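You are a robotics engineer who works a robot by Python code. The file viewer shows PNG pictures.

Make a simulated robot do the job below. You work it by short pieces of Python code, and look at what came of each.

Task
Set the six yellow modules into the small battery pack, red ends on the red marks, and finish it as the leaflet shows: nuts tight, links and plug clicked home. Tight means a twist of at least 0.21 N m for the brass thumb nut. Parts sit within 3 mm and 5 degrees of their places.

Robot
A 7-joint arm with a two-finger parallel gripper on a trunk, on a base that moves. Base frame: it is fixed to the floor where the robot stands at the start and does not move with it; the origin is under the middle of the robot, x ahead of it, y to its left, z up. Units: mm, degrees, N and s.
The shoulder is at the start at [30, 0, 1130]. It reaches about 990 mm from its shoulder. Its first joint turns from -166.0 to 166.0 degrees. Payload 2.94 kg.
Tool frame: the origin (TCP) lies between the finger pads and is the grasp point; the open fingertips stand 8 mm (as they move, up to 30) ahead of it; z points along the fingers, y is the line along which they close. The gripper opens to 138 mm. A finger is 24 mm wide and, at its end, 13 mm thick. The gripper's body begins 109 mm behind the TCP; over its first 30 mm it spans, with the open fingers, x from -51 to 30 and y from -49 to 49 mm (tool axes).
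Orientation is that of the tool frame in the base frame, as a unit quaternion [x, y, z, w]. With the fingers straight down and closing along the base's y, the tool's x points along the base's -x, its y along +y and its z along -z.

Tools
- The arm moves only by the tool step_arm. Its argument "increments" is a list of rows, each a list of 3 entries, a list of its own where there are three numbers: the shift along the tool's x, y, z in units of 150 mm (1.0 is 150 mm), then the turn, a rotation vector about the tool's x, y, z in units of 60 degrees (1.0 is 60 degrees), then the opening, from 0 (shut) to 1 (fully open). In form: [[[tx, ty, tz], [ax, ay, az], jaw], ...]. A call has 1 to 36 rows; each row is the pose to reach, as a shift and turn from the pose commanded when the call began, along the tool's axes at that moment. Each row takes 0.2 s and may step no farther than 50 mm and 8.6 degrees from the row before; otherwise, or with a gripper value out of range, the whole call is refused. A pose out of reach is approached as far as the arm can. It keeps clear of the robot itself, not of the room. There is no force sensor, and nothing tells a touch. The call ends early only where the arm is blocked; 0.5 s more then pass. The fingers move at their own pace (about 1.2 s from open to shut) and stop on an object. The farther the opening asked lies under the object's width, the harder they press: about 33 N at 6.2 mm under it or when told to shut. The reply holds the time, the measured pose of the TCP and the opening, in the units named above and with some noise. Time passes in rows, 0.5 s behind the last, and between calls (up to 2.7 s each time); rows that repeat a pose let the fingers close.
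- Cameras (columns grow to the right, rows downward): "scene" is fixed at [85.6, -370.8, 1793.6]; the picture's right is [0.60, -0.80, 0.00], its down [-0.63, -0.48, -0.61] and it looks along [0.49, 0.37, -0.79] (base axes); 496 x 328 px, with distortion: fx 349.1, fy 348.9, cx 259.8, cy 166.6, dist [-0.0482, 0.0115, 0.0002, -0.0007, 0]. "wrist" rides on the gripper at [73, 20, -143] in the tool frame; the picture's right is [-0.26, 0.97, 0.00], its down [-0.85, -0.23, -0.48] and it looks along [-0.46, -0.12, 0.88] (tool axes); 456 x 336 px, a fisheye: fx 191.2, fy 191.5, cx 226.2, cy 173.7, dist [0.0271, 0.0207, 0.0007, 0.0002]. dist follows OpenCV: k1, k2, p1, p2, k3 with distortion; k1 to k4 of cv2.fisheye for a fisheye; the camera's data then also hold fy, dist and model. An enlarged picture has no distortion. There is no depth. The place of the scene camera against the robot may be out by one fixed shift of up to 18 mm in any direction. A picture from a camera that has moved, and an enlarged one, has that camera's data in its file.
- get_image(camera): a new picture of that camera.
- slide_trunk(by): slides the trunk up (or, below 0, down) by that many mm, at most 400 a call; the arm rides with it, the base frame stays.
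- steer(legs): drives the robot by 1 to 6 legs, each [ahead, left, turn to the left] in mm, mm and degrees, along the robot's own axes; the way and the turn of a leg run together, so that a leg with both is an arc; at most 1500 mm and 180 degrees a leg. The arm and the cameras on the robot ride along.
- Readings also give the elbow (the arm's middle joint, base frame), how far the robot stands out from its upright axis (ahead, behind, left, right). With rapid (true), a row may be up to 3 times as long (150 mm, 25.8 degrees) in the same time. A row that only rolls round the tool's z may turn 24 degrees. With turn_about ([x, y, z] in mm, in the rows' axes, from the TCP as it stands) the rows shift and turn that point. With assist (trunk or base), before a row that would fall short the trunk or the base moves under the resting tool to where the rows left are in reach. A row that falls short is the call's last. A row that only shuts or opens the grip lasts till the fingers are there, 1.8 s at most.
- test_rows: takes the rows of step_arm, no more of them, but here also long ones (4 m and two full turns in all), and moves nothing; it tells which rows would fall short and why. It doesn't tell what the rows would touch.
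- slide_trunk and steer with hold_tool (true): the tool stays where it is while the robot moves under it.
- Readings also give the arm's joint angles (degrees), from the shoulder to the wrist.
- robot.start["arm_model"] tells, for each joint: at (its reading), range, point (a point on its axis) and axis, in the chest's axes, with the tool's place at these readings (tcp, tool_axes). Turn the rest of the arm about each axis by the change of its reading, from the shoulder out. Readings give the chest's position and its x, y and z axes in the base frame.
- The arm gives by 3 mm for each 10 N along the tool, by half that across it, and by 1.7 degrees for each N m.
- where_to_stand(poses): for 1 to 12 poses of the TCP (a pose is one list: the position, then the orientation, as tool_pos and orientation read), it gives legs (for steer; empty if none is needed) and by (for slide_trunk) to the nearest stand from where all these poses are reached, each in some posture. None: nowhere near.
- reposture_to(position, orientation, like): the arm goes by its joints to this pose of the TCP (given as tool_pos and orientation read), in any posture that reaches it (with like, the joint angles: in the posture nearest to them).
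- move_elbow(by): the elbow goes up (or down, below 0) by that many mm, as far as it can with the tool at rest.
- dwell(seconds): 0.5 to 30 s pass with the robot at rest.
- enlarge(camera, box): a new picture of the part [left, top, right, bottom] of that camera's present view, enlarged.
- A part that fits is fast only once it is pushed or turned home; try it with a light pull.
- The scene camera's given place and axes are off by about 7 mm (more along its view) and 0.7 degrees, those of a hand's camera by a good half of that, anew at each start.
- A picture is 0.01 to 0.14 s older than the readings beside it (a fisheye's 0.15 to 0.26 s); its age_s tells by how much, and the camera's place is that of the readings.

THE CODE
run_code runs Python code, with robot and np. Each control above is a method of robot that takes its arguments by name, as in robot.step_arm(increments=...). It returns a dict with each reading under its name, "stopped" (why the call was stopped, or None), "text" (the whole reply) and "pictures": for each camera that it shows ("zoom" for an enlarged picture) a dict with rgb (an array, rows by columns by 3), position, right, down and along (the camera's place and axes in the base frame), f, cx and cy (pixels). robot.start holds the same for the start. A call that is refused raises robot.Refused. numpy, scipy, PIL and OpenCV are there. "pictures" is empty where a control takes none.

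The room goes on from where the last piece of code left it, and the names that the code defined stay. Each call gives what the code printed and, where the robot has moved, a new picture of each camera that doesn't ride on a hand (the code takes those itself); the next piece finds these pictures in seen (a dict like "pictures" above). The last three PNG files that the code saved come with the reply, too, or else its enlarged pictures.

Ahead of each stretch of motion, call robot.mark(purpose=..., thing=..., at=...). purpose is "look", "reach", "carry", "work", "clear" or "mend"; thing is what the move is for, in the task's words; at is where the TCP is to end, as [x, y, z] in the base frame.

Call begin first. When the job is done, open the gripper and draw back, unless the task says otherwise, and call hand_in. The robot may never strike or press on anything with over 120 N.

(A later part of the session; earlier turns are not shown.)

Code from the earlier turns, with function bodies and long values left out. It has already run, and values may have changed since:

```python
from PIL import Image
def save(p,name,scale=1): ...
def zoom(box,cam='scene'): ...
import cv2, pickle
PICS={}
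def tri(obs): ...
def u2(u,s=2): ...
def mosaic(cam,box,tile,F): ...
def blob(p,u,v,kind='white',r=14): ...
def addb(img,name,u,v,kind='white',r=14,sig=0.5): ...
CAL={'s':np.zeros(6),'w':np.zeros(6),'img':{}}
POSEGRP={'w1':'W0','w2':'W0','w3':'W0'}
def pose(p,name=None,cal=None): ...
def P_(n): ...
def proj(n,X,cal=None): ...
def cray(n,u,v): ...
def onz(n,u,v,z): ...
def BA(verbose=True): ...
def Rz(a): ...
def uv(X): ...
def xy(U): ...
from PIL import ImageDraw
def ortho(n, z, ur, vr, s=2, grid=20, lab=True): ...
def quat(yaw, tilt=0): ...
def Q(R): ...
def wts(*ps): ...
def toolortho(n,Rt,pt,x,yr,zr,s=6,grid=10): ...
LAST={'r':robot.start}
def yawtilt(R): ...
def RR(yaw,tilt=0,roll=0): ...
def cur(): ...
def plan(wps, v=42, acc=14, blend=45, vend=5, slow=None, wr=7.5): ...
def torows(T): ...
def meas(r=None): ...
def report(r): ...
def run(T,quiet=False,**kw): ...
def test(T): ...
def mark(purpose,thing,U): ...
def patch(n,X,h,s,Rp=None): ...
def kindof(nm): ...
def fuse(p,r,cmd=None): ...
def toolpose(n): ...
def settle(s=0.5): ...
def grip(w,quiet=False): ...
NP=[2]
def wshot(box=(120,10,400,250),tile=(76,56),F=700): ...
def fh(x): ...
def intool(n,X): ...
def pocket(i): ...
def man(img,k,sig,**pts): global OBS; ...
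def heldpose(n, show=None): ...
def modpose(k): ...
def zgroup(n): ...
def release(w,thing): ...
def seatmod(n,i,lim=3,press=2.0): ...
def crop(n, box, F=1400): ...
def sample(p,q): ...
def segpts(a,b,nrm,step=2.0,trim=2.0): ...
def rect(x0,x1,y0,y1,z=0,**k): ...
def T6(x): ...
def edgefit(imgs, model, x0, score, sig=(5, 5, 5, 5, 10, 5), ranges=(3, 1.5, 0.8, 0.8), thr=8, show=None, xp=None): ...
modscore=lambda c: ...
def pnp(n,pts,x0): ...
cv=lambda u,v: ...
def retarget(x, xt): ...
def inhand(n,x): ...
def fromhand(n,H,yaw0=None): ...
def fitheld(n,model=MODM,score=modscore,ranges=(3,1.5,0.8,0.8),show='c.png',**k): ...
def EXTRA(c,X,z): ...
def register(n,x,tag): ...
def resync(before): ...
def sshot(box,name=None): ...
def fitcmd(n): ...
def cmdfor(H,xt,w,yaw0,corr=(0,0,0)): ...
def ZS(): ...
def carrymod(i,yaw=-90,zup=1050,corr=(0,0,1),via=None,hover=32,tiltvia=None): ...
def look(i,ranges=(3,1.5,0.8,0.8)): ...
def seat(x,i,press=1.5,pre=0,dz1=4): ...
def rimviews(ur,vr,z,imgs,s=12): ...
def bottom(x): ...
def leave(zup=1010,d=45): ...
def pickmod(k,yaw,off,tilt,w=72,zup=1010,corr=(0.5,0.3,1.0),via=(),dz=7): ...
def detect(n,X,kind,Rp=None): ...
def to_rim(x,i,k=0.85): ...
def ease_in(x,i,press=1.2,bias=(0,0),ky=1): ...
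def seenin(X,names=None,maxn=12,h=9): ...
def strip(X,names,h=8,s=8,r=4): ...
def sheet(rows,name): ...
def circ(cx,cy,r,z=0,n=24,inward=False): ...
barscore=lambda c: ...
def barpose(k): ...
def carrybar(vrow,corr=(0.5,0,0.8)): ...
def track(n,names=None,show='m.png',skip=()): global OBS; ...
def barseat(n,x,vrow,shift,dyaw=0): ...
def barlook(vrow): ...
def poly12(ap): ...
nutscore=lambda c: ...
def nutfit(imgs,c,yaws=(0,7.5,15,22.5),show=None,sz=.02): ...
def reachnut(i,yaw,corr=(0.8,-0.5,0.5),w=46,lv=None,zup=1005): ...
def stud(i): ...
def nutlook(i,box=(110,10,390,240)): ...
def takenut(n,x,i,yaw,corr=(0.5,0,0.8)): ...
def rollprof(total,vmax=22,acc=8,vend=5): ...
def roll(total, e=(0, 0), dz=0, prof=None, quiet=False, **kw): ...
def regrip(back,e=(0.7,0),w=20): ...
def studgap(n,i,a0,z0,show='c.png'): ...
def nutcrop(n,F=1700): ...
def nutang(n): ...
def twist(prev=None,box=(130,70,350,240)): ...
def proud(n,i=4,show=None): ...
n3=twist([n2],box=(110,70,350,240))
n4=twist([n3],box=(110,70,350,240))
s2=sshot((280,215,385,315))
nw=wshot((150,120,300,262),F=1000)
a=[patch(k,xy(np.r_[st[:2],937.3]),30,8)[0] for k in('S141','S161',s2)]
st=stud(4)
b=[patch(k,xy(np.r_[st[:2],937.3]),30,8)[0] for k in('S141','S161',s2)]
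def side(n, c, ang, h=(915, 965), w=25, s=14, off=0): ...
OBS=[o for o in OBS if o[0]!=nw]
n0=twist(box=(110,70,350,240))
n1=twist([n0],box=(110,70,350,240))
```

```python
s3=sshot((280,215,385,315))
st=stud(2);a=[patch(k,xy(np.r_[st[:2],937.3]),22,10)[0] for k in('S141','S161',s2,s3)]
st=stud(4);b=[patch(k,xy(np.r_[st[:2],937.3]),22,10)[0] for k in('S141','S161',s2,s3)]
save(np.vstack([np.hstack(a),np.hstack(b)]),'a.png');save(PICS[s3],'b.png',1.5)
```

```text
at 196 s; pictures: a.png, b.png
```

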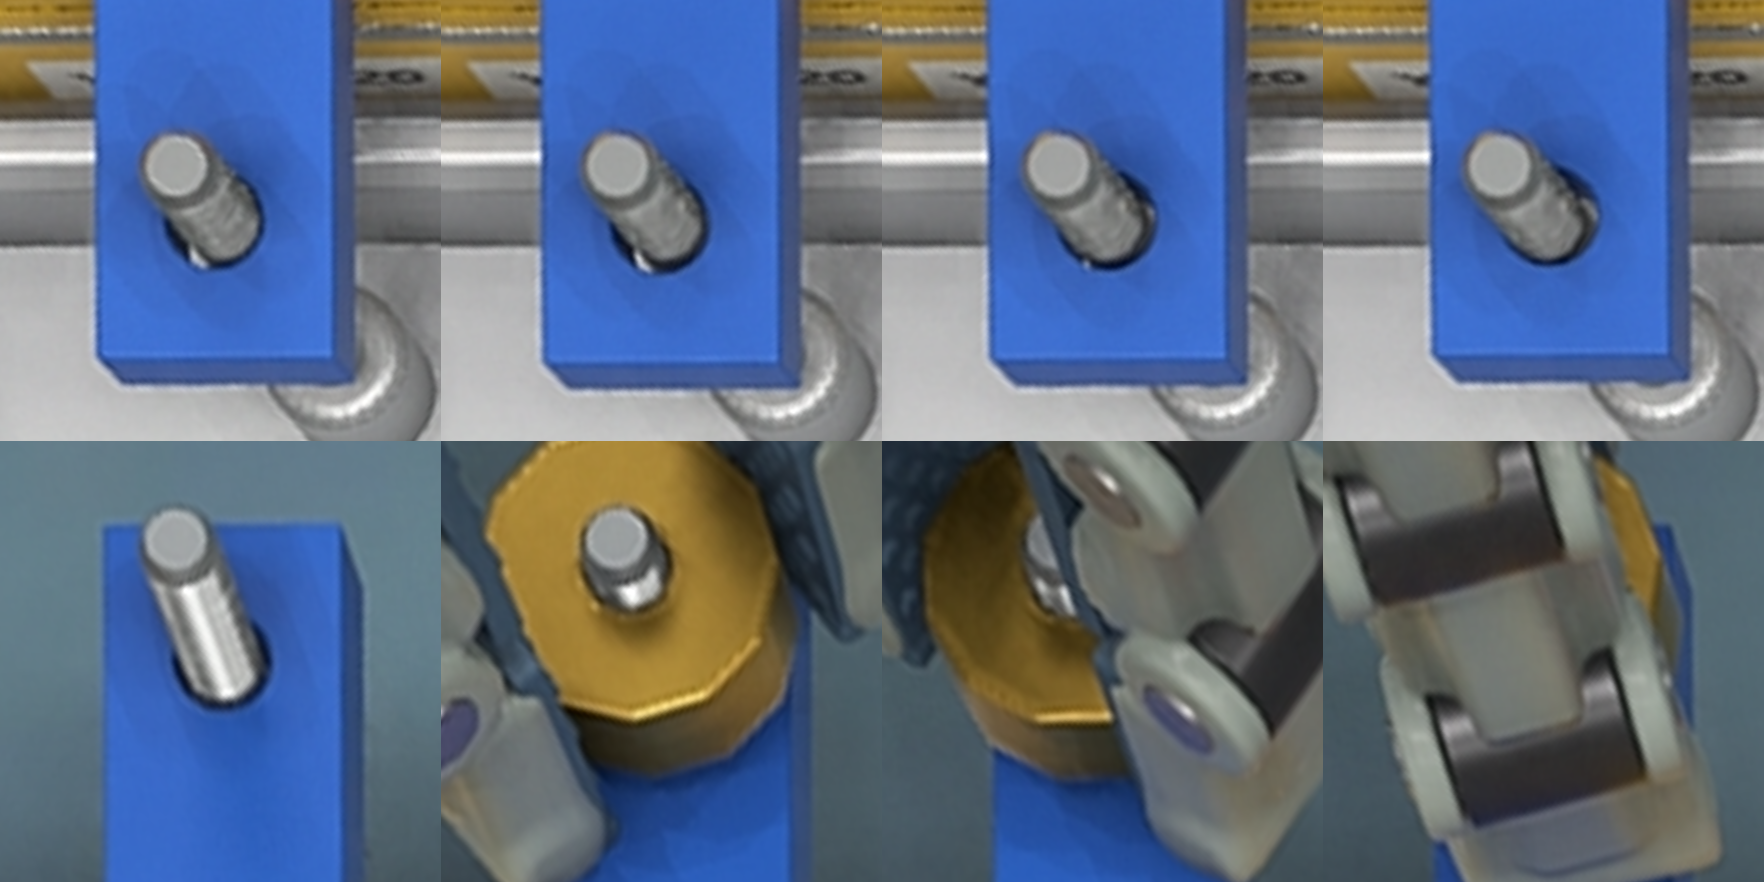

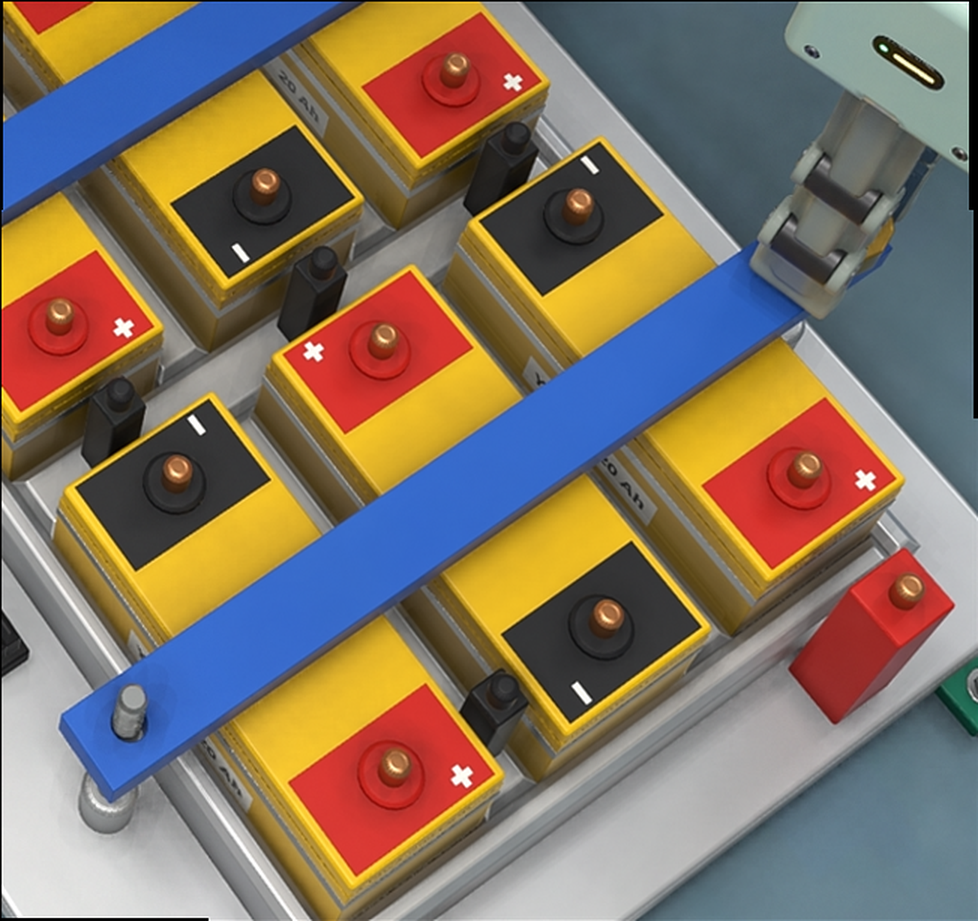

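```python
def fishpx(X):
    w=robot.get_image(camera='wrist')['pictures']['wrist'];w['cam']='wrist';R,t=pose(w);Y=(np.atleast_2d(X)-t)@R
    r=np.hypot(Y[:,0],Y[:,1]);th=np.arctan2(r,Y[:,2]);k=w['dist'];td=th*(1+k[0]*th**2+k[1]*th**4+k[2]*th**6+k[3]*th**8)
    return np.c_[w['cx']+w['f']*td*Y[:,0]/r,w['cy']+w['fy']*td*Y[:,1]/r]
def wzoom(X,h=25,like=None):
    c=fishpx(X)[0];c=np.clip(c,[h,h],[455-h,335-h]);p=zoom([int(c[0]-h),int(c[1]-h),int(c[0]+h),int(c[1]+h)],'wrist');p['cam']='wrist';fuse(p,LAST['r'])
    n='z%d'%NP[0];NP[0]+=1;PICS[n]=p
    if like: POSEGRP[n]=like
    return n
st=stud(2);z_=wzoom(xy(st-[0,0,15]),25,n1);save(PICS[z_],'a.png',2)
save(np.hstack([side(z_,st,0,s=14),side('W48',st,0,s=14)]),'b.png')
for k in(z_,'W48'): print(k,edgefit([k],circ(0,0,5,n=36,inward=True),np.r_[st[:2],938,0,0,0],barscore,sig=(.3,.5,10,.01,.01,.01)))
```

```text
z74 (array([ 409.7 , -147.06,  938.55,    0.  ,    0.  ,    0.  ]), [29], 0.2146197825555853)
W48 (array([ 409.73, -145.87,  936.7 ,   -0.  ,    0.  ,    0.  ]), [29], 0.15521674060361593)
at 196 s; pictures: a.png, b.png
```

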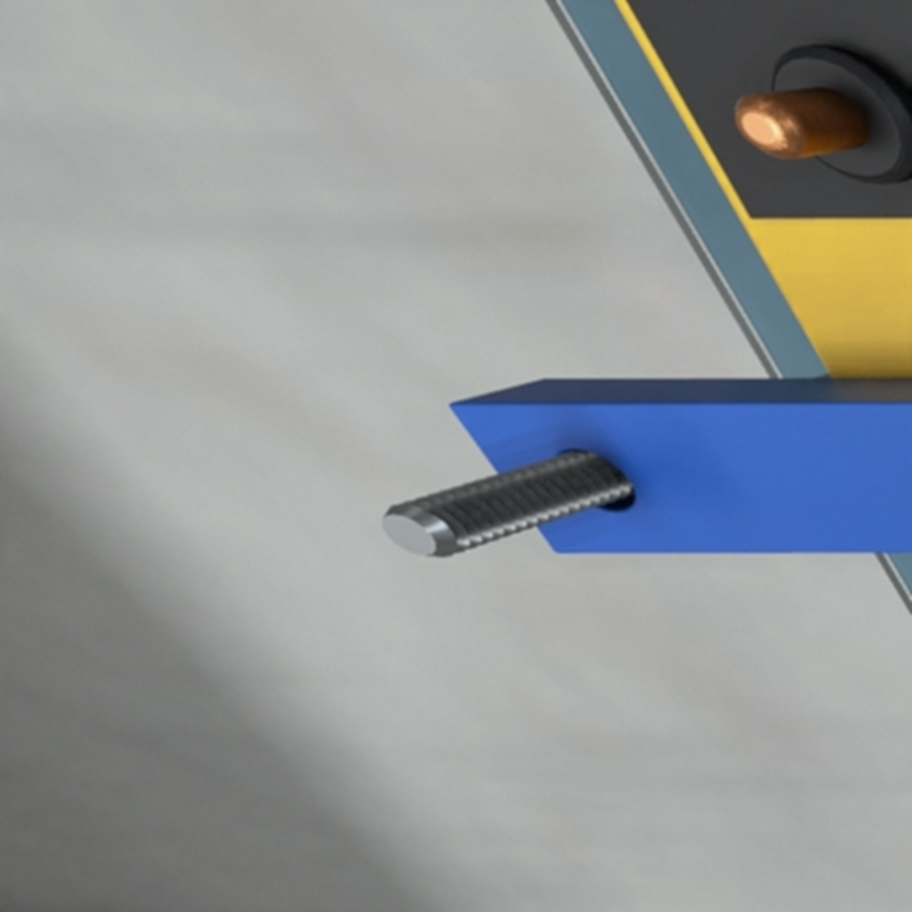

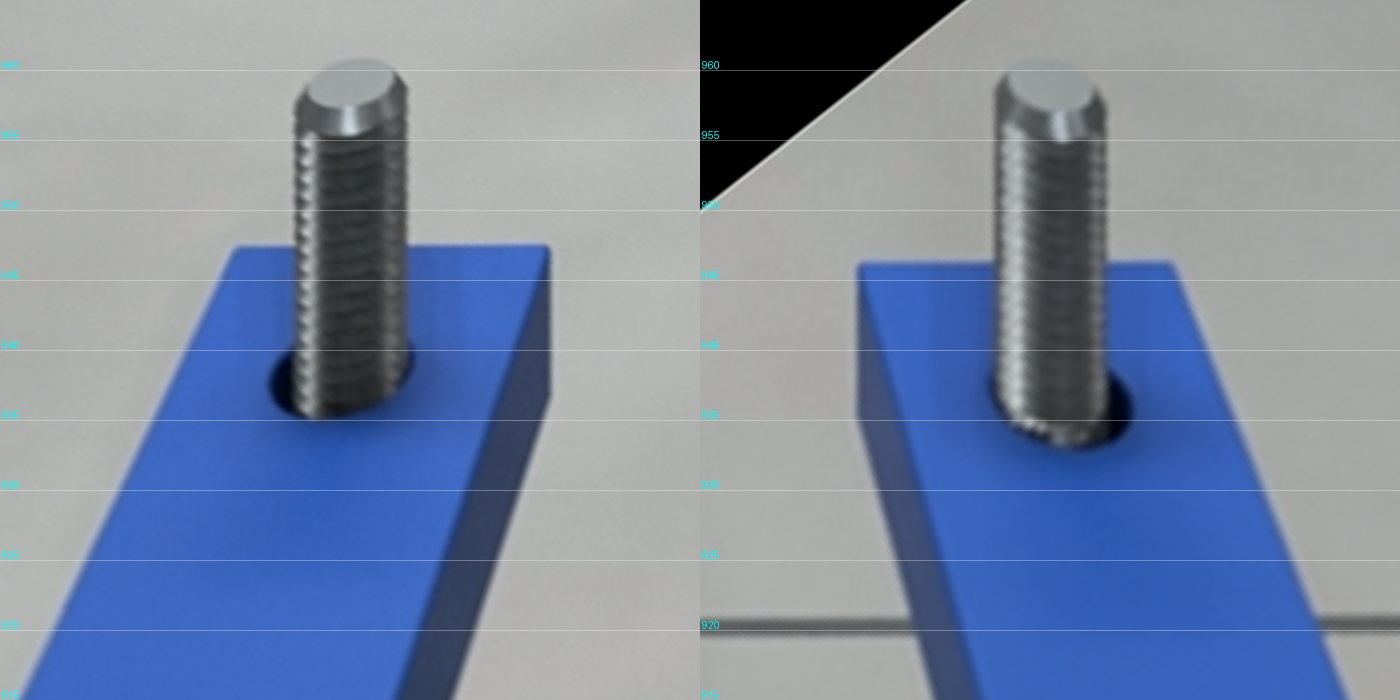

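```python
release(42,'brass thumb nut')
n,x,H=reachnut(3,63,corr=(0.8,-0.5,0.3),w=44,zup=1015)
```

```text
27 every row is in reach
t 203.5 meas [681.25 301.55 879.8   63.83  -0.11   0.04  44.2 ] meas-cmd [-0.67 -0.97 -0.72  0.24 -0.11  0.04] J [2.9, 39.4, 14.3, 99.7, -13.3, 42.5, -45.4] 
W75 fit-cmd [-1.31 -0.36 -0.4   0.12  0.11  0.07] nut [681.49 302.57 864.56   3.15  -0.     0.  ] [80] 0.578346072902968 map [681.11 303.02 864.55   3.59  -0.     0.  ] in hand [-0.73 -0.62 15.56]
at 204 s; pictures: scene, c.png, a.png
```

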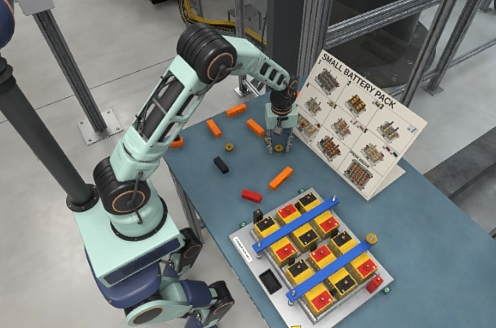

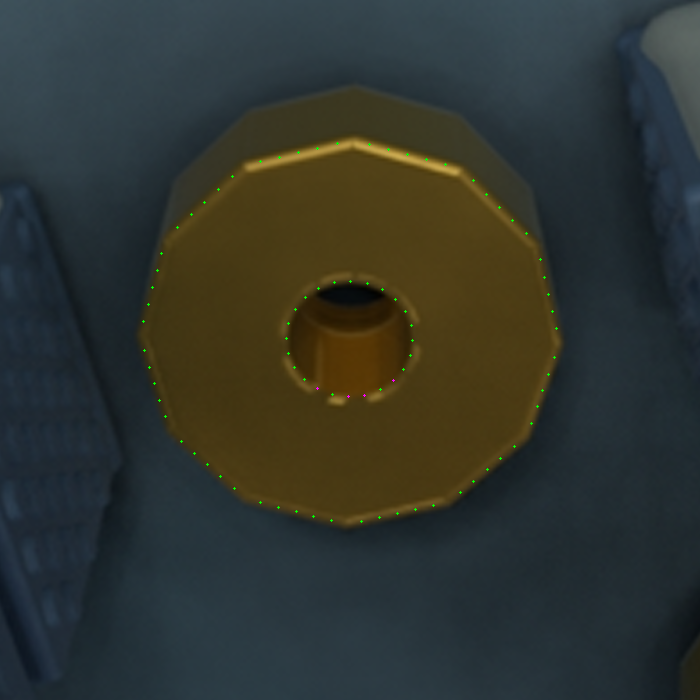

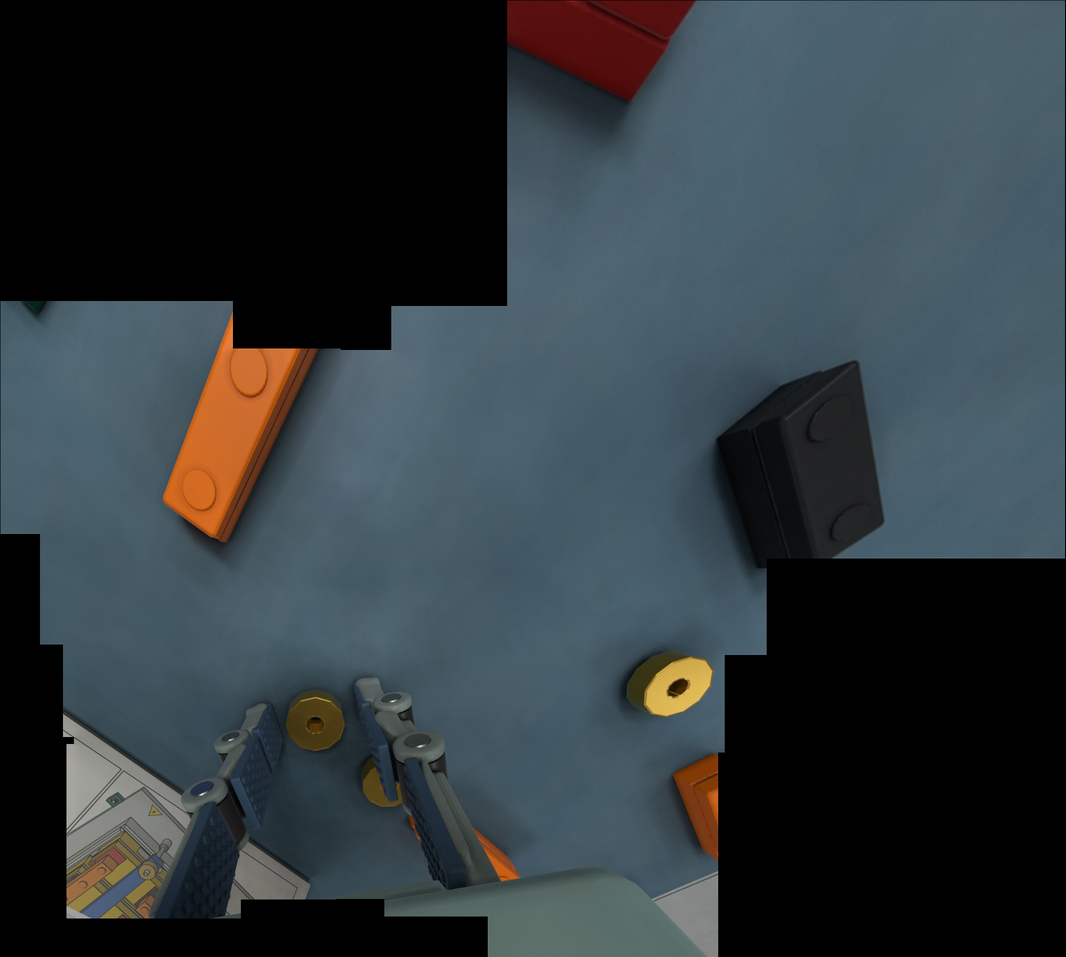

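```python
n,x=takenut(n,x,2,115,corr=(0.3,0.3,0.3))
```

```text
t 204.3 meas [681.25 301.55 879.9   63.83  -0.     0.    30.  ] meas-cmd [-0.67 -0.97 -0.62  0.24 -0.    0.  ] J [2.9, 39.4, 14.3, 99.7, -13.3, 42.5, -45.4] 
in hand [-0.69  0.03 15.65] [81] 0.603250936046149
20 every row is in reach
t 209.1 meas [ 410.69 -146.95  993.4   114.99    0.18    0.32   30.  ] meas-cmd [ 0.4  -0.13 -0.6  -0.01  0.18  0.32] J [62.9, 19.3, 5.5, 109.7, -2.7, 51.2, -170.8] 
W77 fit-cmd [ 0.72 -0.21 -0.1   0.08  0.1   0.25] nut [ 410.69 -146.38  978.26   54.75    0.16    0.08] [82] 0.35 moved in hand [-0.01 -0.09 -0.  ] [-0.    0.   -0.46] bottom-stud [0.99 0.09 3.72]
at 209 s; pictures: scene, b.png, a.png, c.png
```

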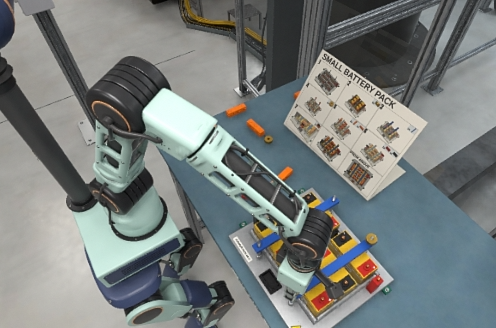

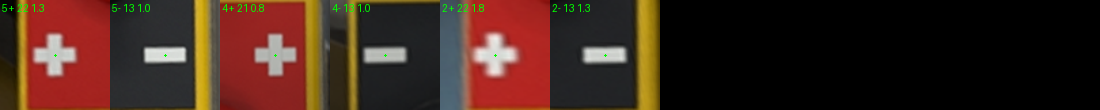

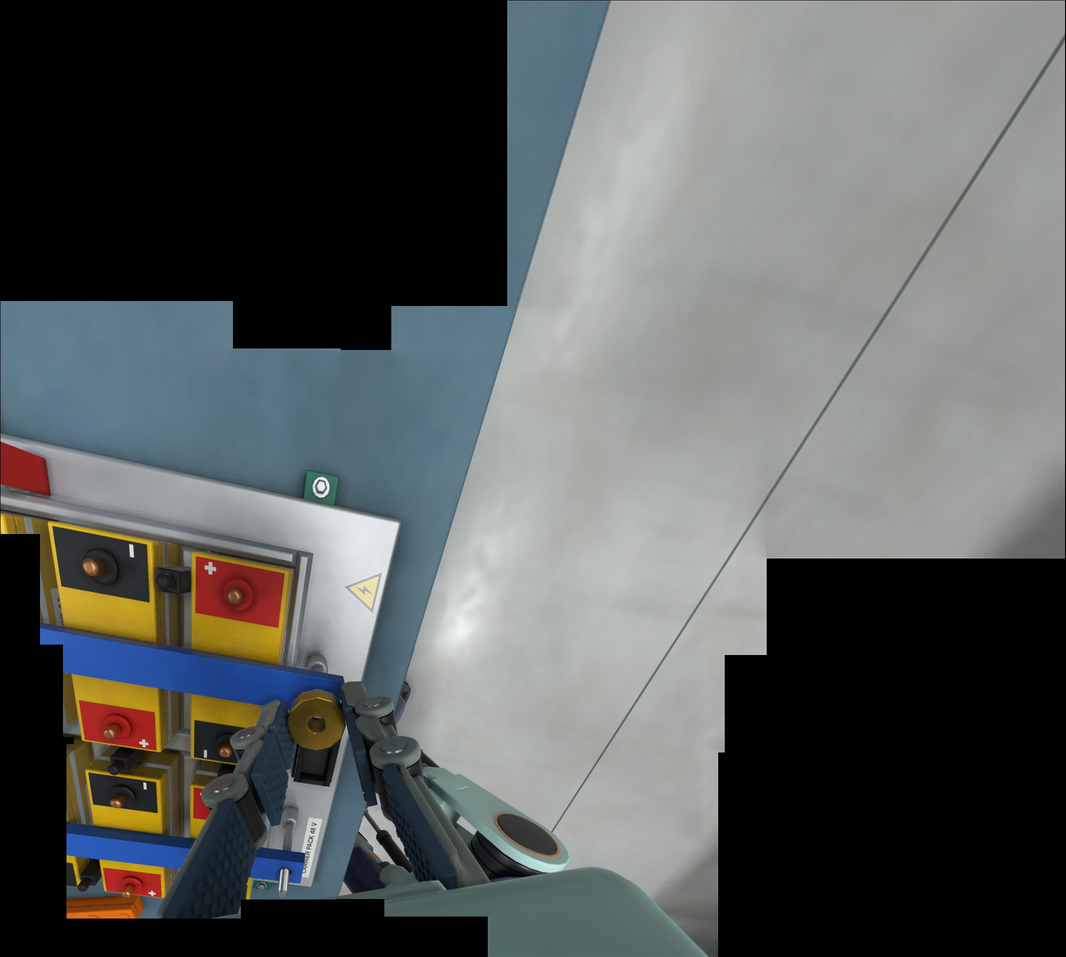

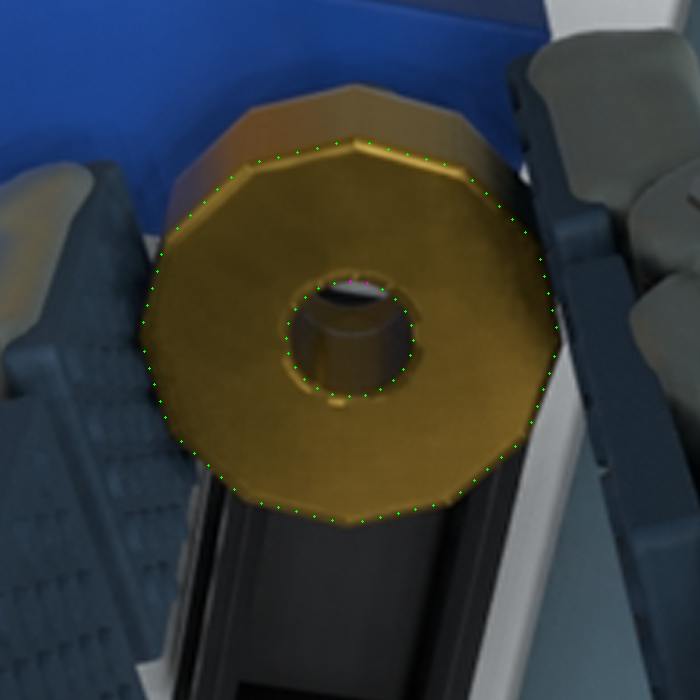

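```python
def nutdown(n,x,i,shift):
    q=cur();d0=fitcmd(n)[2];gap=x[2]-16-stud(i)[2];q1=q.copy();q1[:3]+=[shift[0],shift[1],-max(1,gap-2.5)];q2=q1.copy();q2[2]=q[2]-gap-6
    run(np.vstack([plan([q1],v=3,acc=3,vend=2),np.linspace(q1,q2,4)[1:]]))
    if meas()[2]-cur()[2]-d0>2.2: print('CAUGHT');settle();return nutlook(i)
    q3=q2.copy();q3[2]=q[2]-gap-16.4-2.2;run(plan([q3],v=5,acc=4,vend=2),quiet=True);report(settle());return nutlook(i,(130,70,350,240))
n,x=nutdown(n,x,2,(-0.6,0))
q=cur();test([np.r_[q[:3],q[3]-a,q[4:]] for a in rollprof(355)])
```

```text
t 210.2 meas [ 410.37 -146.96  984.3   114.99    0.18    0.32   30.  ] meas-cmd [ 0.68 -0.14  0.02 -0.01  0.18  0.32] J [62.9, 20.2, 5.4, 110.2, -2.8, 49.8, -170.7] 
t 211.5 meas [ 410.32 -146.23  973.1   114.99    0.09    0.24   30.  ] meas-cmd [ 0.63  0.59  1.42 -0.01  0.09  0.24] J [62.9, 21.2, 5.4, 110.9, -2.9, 48.2, -170.8] 
W78 fit-cmd [ 0.31 -0.01  1.48  0.04  0.07  0.23] nut [ 409.72 -146.2   957.52   54.45    0.15    0.04] [83] 0.39 moved in hand [ 0.02 -0.1  -0.01] [ 0.   0.  -0.2] bottom-stud [  0.05   0.24 -17.02]
18 every row is in reach
at 212 s; pictures: scene, b.png, a.png, c.png
```

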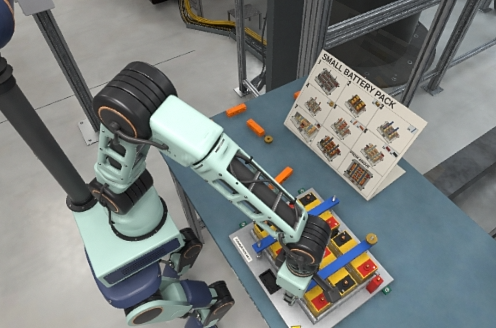

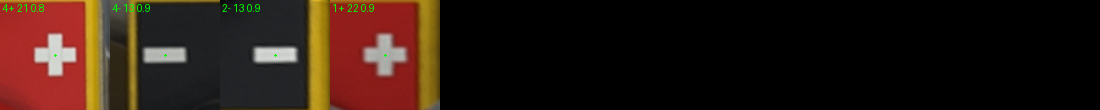

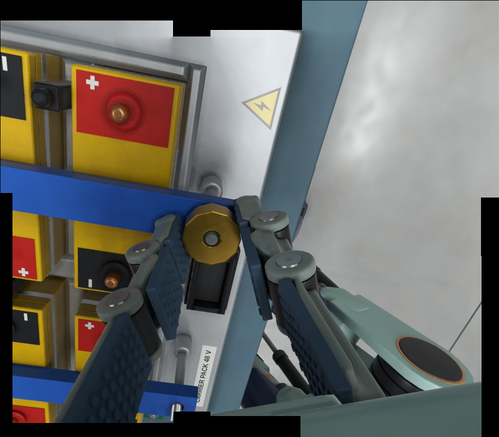

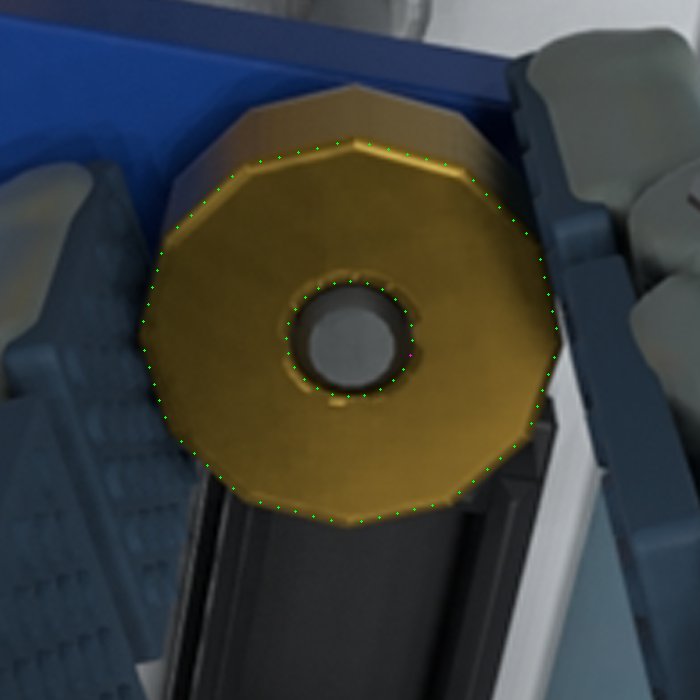

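```python
CUR=[2,956.5];mark('work','brass thumb nut',cur())
p0=proud(n,2)
roll(340,e=(-0.9,0),dz=0.3);n1=twist([n]);print(p0,proud(n1,2));TURN={4:1485,2:340}
```

```text
t 215.5 meas [ 410.41 -147.05  972.1  -224.89    0.06   -0.1    30.  ] meas-cmd [ 0.46 -0.41  0.72  0.11  0.06 -0.1 ] J [8.0, 39.0, -66.8, 111.1, 42.5, 59.4, 131.1] 
t 216.0 meas [ 410.41 -147.05  972.1  -224.79    0.06   -0.1    30.  ] meas-cmd [ 0.46 -0.41  0.72  0.21  0.06 -0.1 ] J [8.0, 39.0, -66.8, 111.0, 42.4, 59.4, 131.0] 
W79 fit-cmd [ 0.03 -0.12  0.56  0.13 -0.05 -0.08] 3 marks nut angle in hand [ 0.82  1.   14.3   0.   -0.4 ]
(array([   3.03, -121.45]), [24], 0.14) (array([   2.38, -116.65]), [24], 0.12)
at 216 s; pictures: scene, c.png
```

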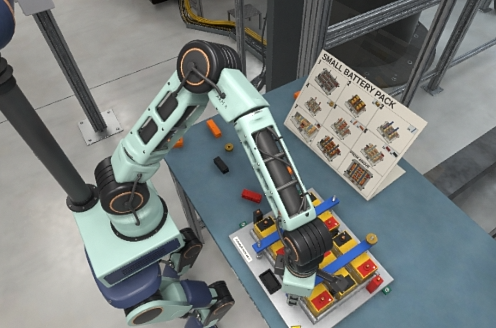

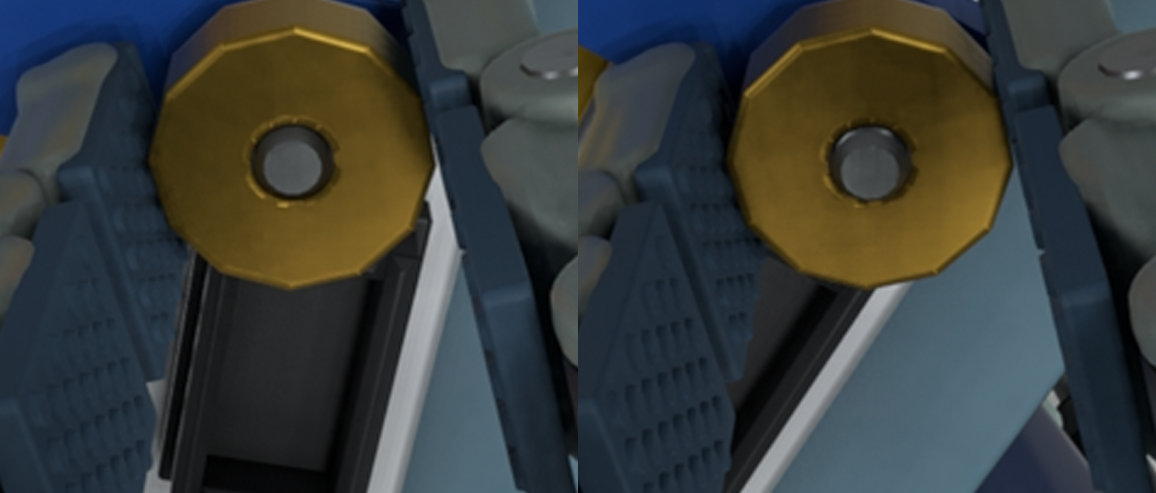

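```python
def strokes(i,k,e,ang=330,dz0=0):
    for j in range(k):
        grip(41,quiet=True);roll(-ang,e=e,dz=dz0 if j==0 else 0,vmax=23.5,acc=10,vend=8,quiet=True);grip(20,quiet=True);roll(ang,e=e,dz=1.25*ang/360*0.8);TURN[i]+=ang
strokes(2,3,(-0.7,0),dz0=-0.7)
CUR=[2,953];n2=twist([n1]);print(proud(n2,2),TURN)
```

```text
t 225.1 meas [ 410.5  -148.19  971.5  -225.04   -0.1    -0.06   27.8 ] meas-cmd [ 0.55 -1.55  0.34 -0.04 -0.1  -0.06] J [8.1, 39.3, -66.8, 111.0, 42.8, 59.4, 130.9] 
t 234.6 meas [ 410.23 -147.43  969.3  -224.69    0.06   -0.1    29.7 ] meas-cmd [ 0.28 -0.8  -0.95  0.31  0.06 -0.1 ] J [8.2, 39.2, -66.6, 111.0, 42.5, 59.3, 131.0] 
t 244.9 meas [ 409.64 -145.52  969.3  -224.89    0.06   -0.1    29.6 ] meas-cmd [-0.31  1.12 -0.03  0.11  0.06 -0.1 ] J [8.4, 38.9, -66.1, 111.2, 42.3, 58.9, 131.2] 
t 245.4 meas [ 409.64 -145.52  969.3  -224.89    0.06   -0.1    29.6 ] meas-cmd [-0.31  1.12 -0.03  0.11  0.06 -0.1 ] J [8.4, 39.0, -66.1, 111.1, 42.3, 58.9, 131.2] 
W80 fit-cmd [ 0.12  0.08 -0.49  0.11 -0.01 -0.05] 2 marks nut angle in hand [ 0.77  5.5  14.3   0.   -0.4 ]
(array([   2.53, -104.32]), [22], 0.13) {4: 1485, 2: 1330}
at 245 s; pictures: scene, c.png
```

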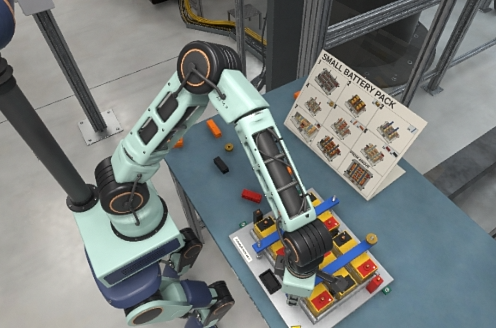

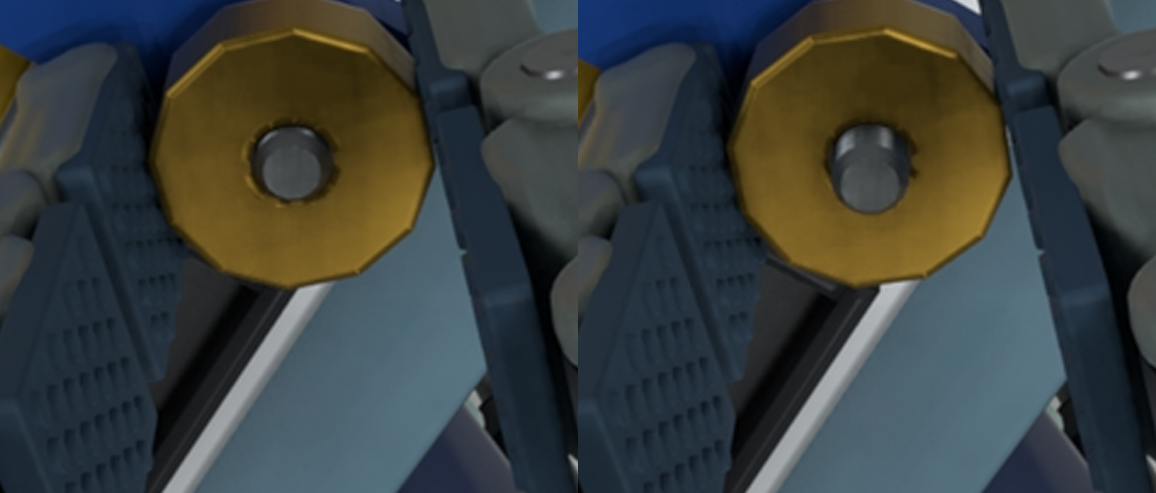

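```python
E=(-0.7,0)
grip(41,quiet=True);roll(-300,e=E,vmax=23.5,acc=10,vend=8,quiet=True);grip(20)
n0=twist(box=(110,70,350,240));print(proud(n0,2))
roll(80,e=E,vmax=14);TURN[2]+=80;n1=twist([n0],box=(110,70,350,240));print(proud(n1,2))
```

```text
t 251.1 meas [ 408.61 -147.38  969.7    74.81    0.15    0.05   29.5 ] meas-cmd [-0.66 -0.56  0.37 -0.19  0.15  0.05] J [58.6, 21.5, -0.1, 110.9, 0.2, 47.9, -133.4] 
t 251.6 meas [ 408.52 -147.41  969.6    74.81    0.15    0.05   29.5 ] meas-cmd [-0.76 -0.59  0.27 -0.19  0.15  0.05] J [58.6, 21.5, -0.1, 110.9, 0.2, 47.9, -133.4] 
W81 fit-cmd [-0.   -0.34  0.05 -0.19  0.25 -0.03] 3 marks nut angle in hand [ 0.75  5.5  14.3  -0.2   0.  ]
(array([   5.01, -104.26]), [5], 0.08)
t 253.4 meas [ 409.82 -146.31  969.6    -5.07   -0.16    0.2    27.6 ] meas-cmd [ 1.06 -0.22  0.27 -0.07 -0.16  0.2 ] J [45.2, 22.1, -16.0, 111.1, 8.0, 48.1, -60.1] 
t 253.9 meas [ 409.82 -146.31  969.6    -5.07   -0.16    0.2    27.6 ] meas-cmd [ 1.06 -0.22  0.27 -0.07 -0.16  0.2 ] J [45.2, 22.1, -16.0, 111.1, 8.0, 48.0, -60.0] 
W82 fit-cmd [ 0.95 -0.52 -0.45 -0.14 -0.1   0.08] 5 marks nut angle in hand [ 0.76 21.5  14.3   0.    0.  ]
(array([   1.51, -109.46]), [22], 0.09)
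at 254 s; pictures: scene, c.png
```

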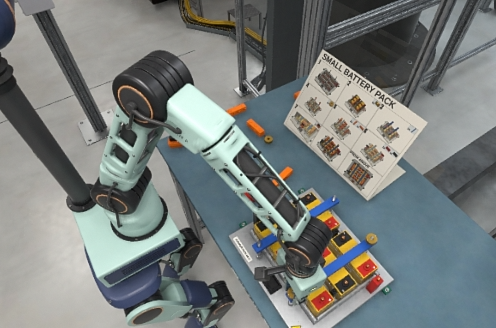

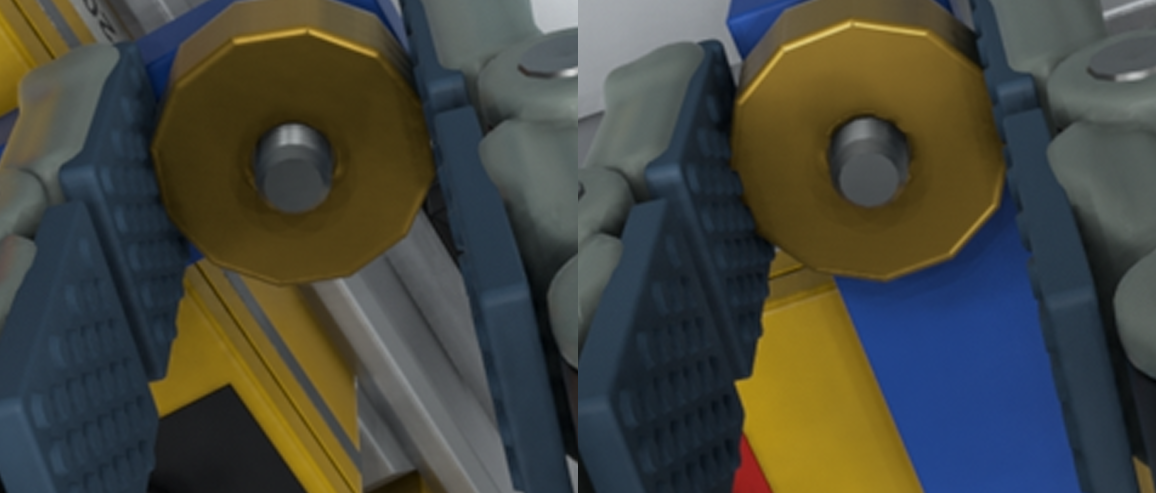

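```python
def nutrel(n1,n2):
    # turn and shift of the nut in the hand between two pictures at nearly the same pose
    Rt,pt=toolpose(n1);c=xy(np.r_[stud(CUR[0])[:2],CUR[1]]);ct=(c-pt)@Rt
    def pa(n):
        Rt,pt=toolpose(n);return cv2.cvtColor(patch(n,Rt@ct+pt,17,12,Rt)[0],cv2.COLOR_RGB2GRAY).astype(np.float32)
    a,b=pa(n1),pa(n2);g=np.arange(a.shape[0])-a.shape[0]//2;rr=np.hypot(*np.meshgrid(g,g))/12;m=((rr>12.3)&(rr<14.9)).astype(np.uint8)
    M=np.eye(2,3,dtype=np.float32);cc,M=cv2.findTransformECC(a,b,M,cv2.MOTION_EUCLIDEAN,(3,200,1e-7),m,3)
    o=np.array([a.shape[0]//2]*2);return np.round([np.degrees(np.arctan2(M[1,0],M[0,0])),*((M[:,:2]@o+M[:,2]-o)/12),cc],2)
def probe(prev,a,e):
    roll(a,e=e,prof=[a],quiet=True);m=meas()[3]-cur()[3];settle();n=wshot((130,70,350,240));track(n,show=None);BA(False)
    print(n,'step',a,'lag read',round(m,2),round(meas()[3]-cur()[3],2),'lag fit',fitcmd(n).round(2),'width',meas()[6],'nut in hand moved',nutrel(prev,n));return n
pn=n1
for a in(0.6,0.6): pn=probe(pn,a,E)
```

```text
W83 step 0.6 lag read 0.42 0.08 lag fit [ 0.97 -0.35 -0.56  0.13 -0.05  0.04] width 27.6 nut in hand moved [ 0.04  0.01 -0.02  1.  ]
W84 step 0.6 lag read -0.04 -0.04 lag fit [ 0.93 -0.32 -0.5  -0.18 -0.03 -0.01] width 27.6 nut in hand moved [ 0.   -0.01  0.01  1.  ]
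at 256 s; pictures: scene, 1804_zoom.png, 1805_zoom.png, 1806_zoom.png
```

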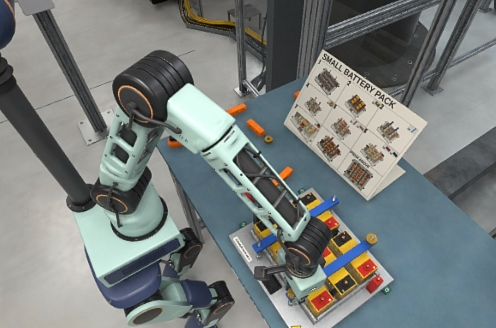

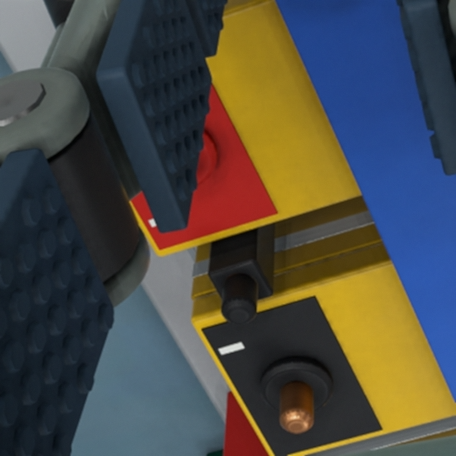

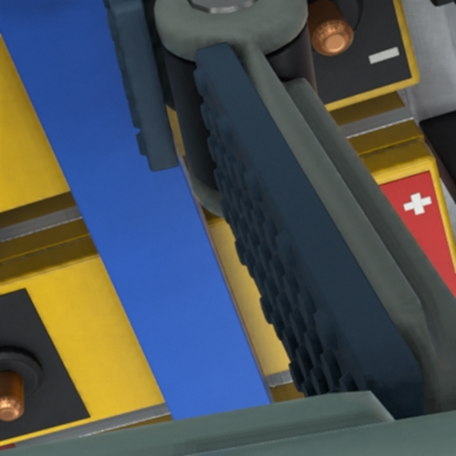

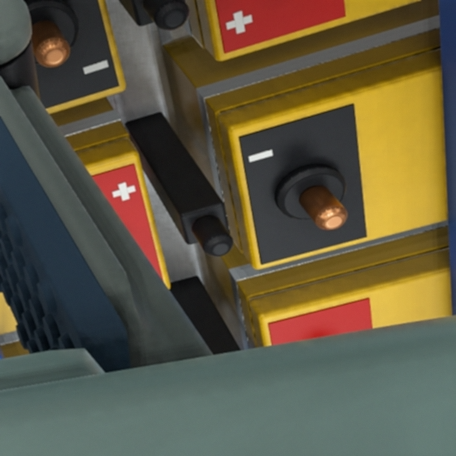

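```python
def step(prev,a,e,vmax=10):
    roll(a,e=e,vmax=vmax,vend=3,quiet=True);m=meas()[3]-cur()[3];settle();n=wshot((130,70,350,240));track(n,show=None);BA(False);TURN[CUR[0]]+=a
    print(n,'total',TURN[CUR[0]],'lag read',round(m,2),round(meas()[3]-cur()[3],2),'fit',fitcmd(n).round(2),sum(o[0]==n for o in OBS),'width',meas()[6],'angle',nutang(n)[1],'j7',LAST['r']['joint angles'][6],proud(n,CUR[0])[:2])
    save(np.hstack([nutcrop(prev),nutcrop(n)]),'c.png');return n
TURN[2]+=17
pn=step(pn,40,(-0.3,0))
```

```text
W85 total 1467 lag read 0.17 0.07 fit [ 0.7  -0.61 -0.57  0.01  0.06  0.12] 4 width 27.6 angle 22.0 j7 -24.1 (array([   1.51, -108.33]), [15])
at 257 s; pictures: scene, c.png
```

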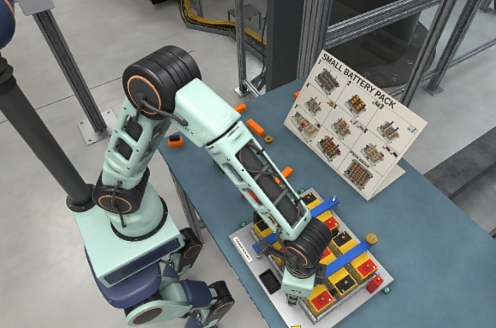

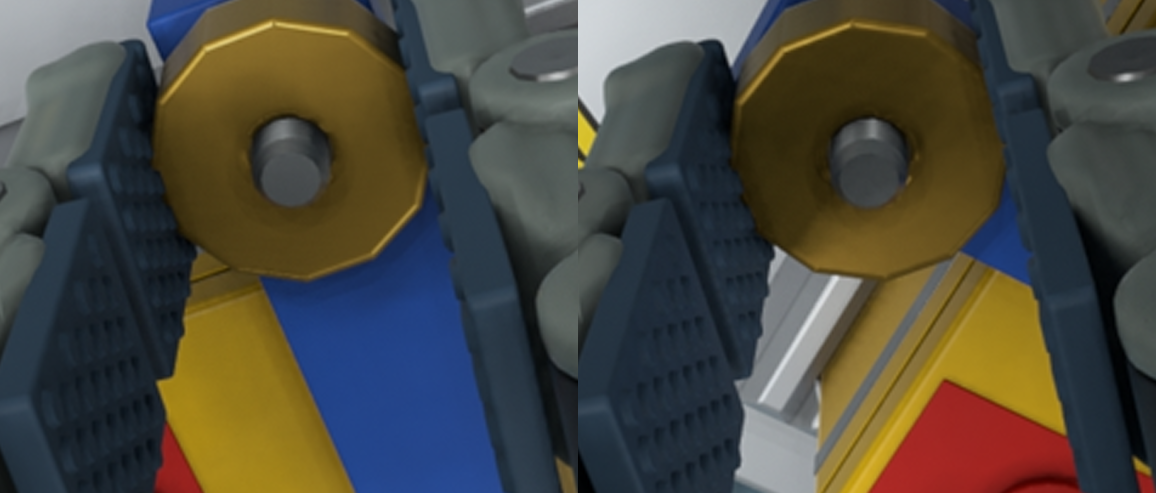

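```python
pn=step(pn,40,(-0.3,0))
```

```text
W86 total 1507 lag read 0.65 0.4 fit [ 0.49 -0.7  -0.71  0.38 -0.11  0.09] 4 width 27.6 angle 22.0 j7 11.4 (array([   1.23, -109.3 ]), [24])
at 260 s; pictures: scene, c.png
```

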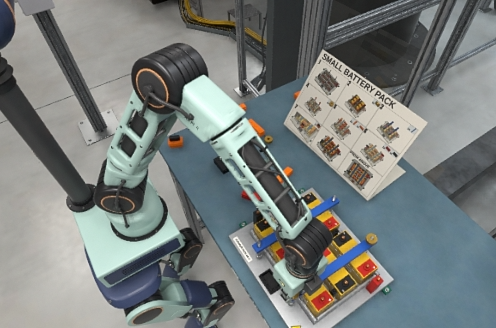

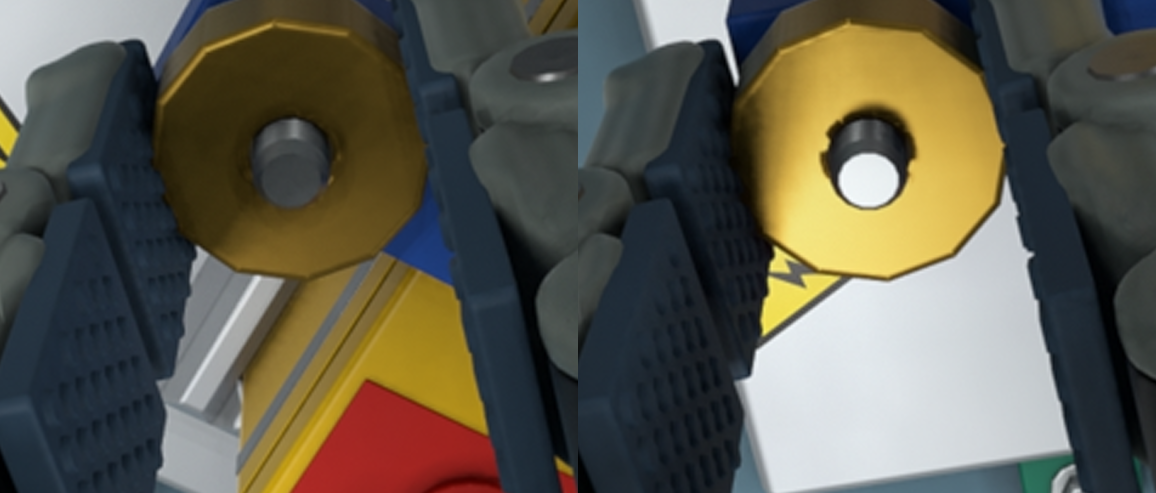

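```python
pn=step(pn,15,(-0.3,0),vmax=5)
```

```text
W87 total 1522 lag read 1.19 0.93 fit [ 0.46 -0.7  -0.51  0.86 -0.17  0.01] 2 width 28.2 angle 20.0 j7 24.3 (array([   0.8 , -110.17]), [24])
at 261 s; pictures: scene, c.png
```

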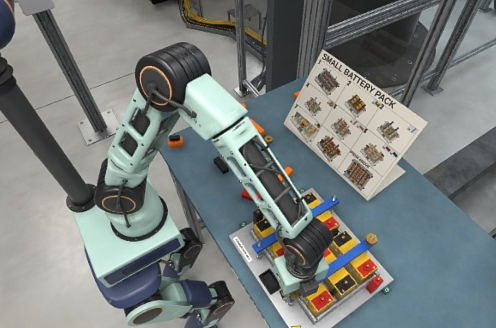

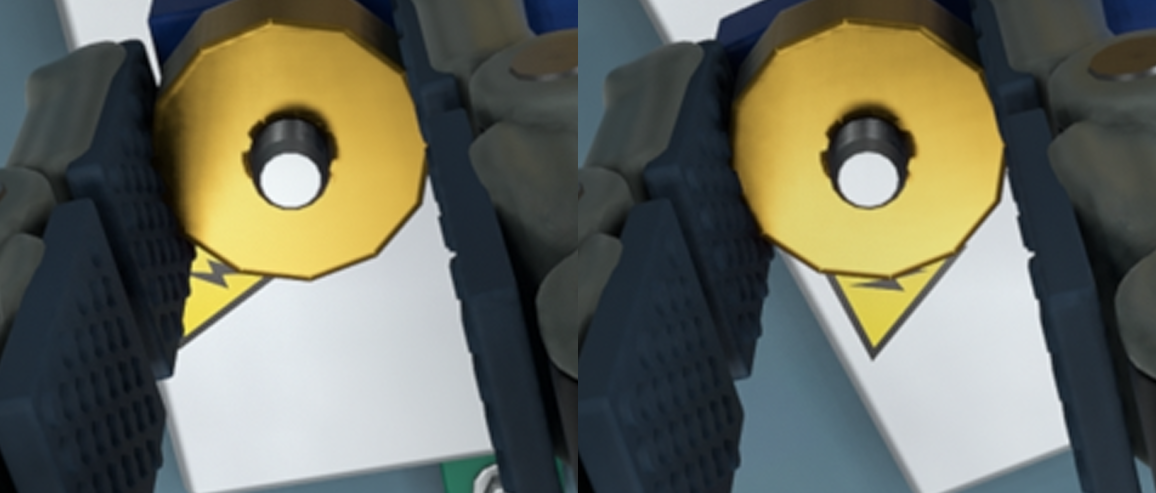

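```python
def hop(i,yaw,z=969.4,corr=(-0.2,-0.3)):
    release(43,'brass thumb nut');st=stud(i);q=cur();tgt=np.r_[st[0]+corr[0],st[1]+corr[1],z,yaw,0,0,43]
    T=plan([np.r_[q[:2],1010,q[3:]],np.r_[tgt[:2],1010,tgt[3:]],tgt],blend=[16,16],slow=(15,8),vend=3);test(T)
    mark('reach','brass thumb nut',tgt);run(T,quiet=True);report(settle());CUR[0]=i;CUR[1]=952.7
    mark('work','brass thumb nut',tgt);grip(20);return twist()
pn=hop(4,-75)
```

```text
12 every row is in reach
t 266.0 meas [ 666.05 -144.1   969.2   -74.89    0.08   -0.08   42.9 ] meas-cmd [ 0.83  0.83 -0.2   0.11  0.08 -0.08] J [23.4, 48.8, -26.0, 67.8, 20.6, 67.9, 25.8] 
t 267.2 meas [ 665.68 -144.24  969.1   -74.89    0.09   -0.24   27.9 ] meas-cmd [ 0.45  0.69 -0.3   0.11  0.09 -0.24] J [23.4, 48.8, -26.1, 67.9, 20.6, 67.8, 25.9] 
t 267.7 meas [ 665.68 -144.24  969.1   -74.89    0.09   -0.24   27.9 ] meas-cmd [ 0.45  0.69 -0.3   0.11  0.09 -0.24] J [23.4, 48.8, -26.1, 67.9, 20.6, 67.8, 25.9] 
W88 fit-cmd [ 0.44  0.4  -0.07  0.06  0.06 -0.21] 1 marks nut angle in hand [ 0.73 22.5  14.3   0.    0.2 ]
at 268 s; pictures: scene, c.png
```

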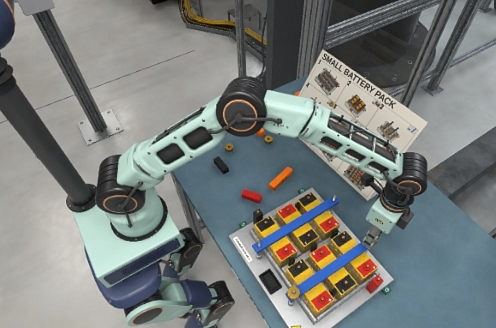

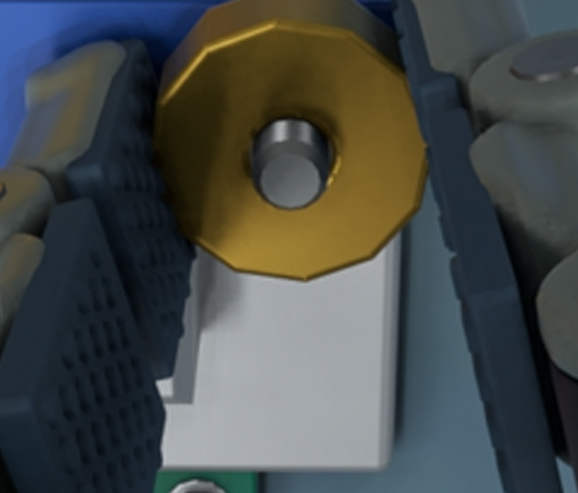

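```python
E=(0,0);pn=step(pn,20,E,vmax=6)
```

```text
W89 total 1505 lag read 0.3 0.24 fit [ 0.38  0.69 -0.74  0.34 -0.01 -0.12] 4 width 29.9 angle 3.5 j7 43.7 (array([   1.9 , -104.47]), [24])
at 269 s; pictures: scene, c.png
```

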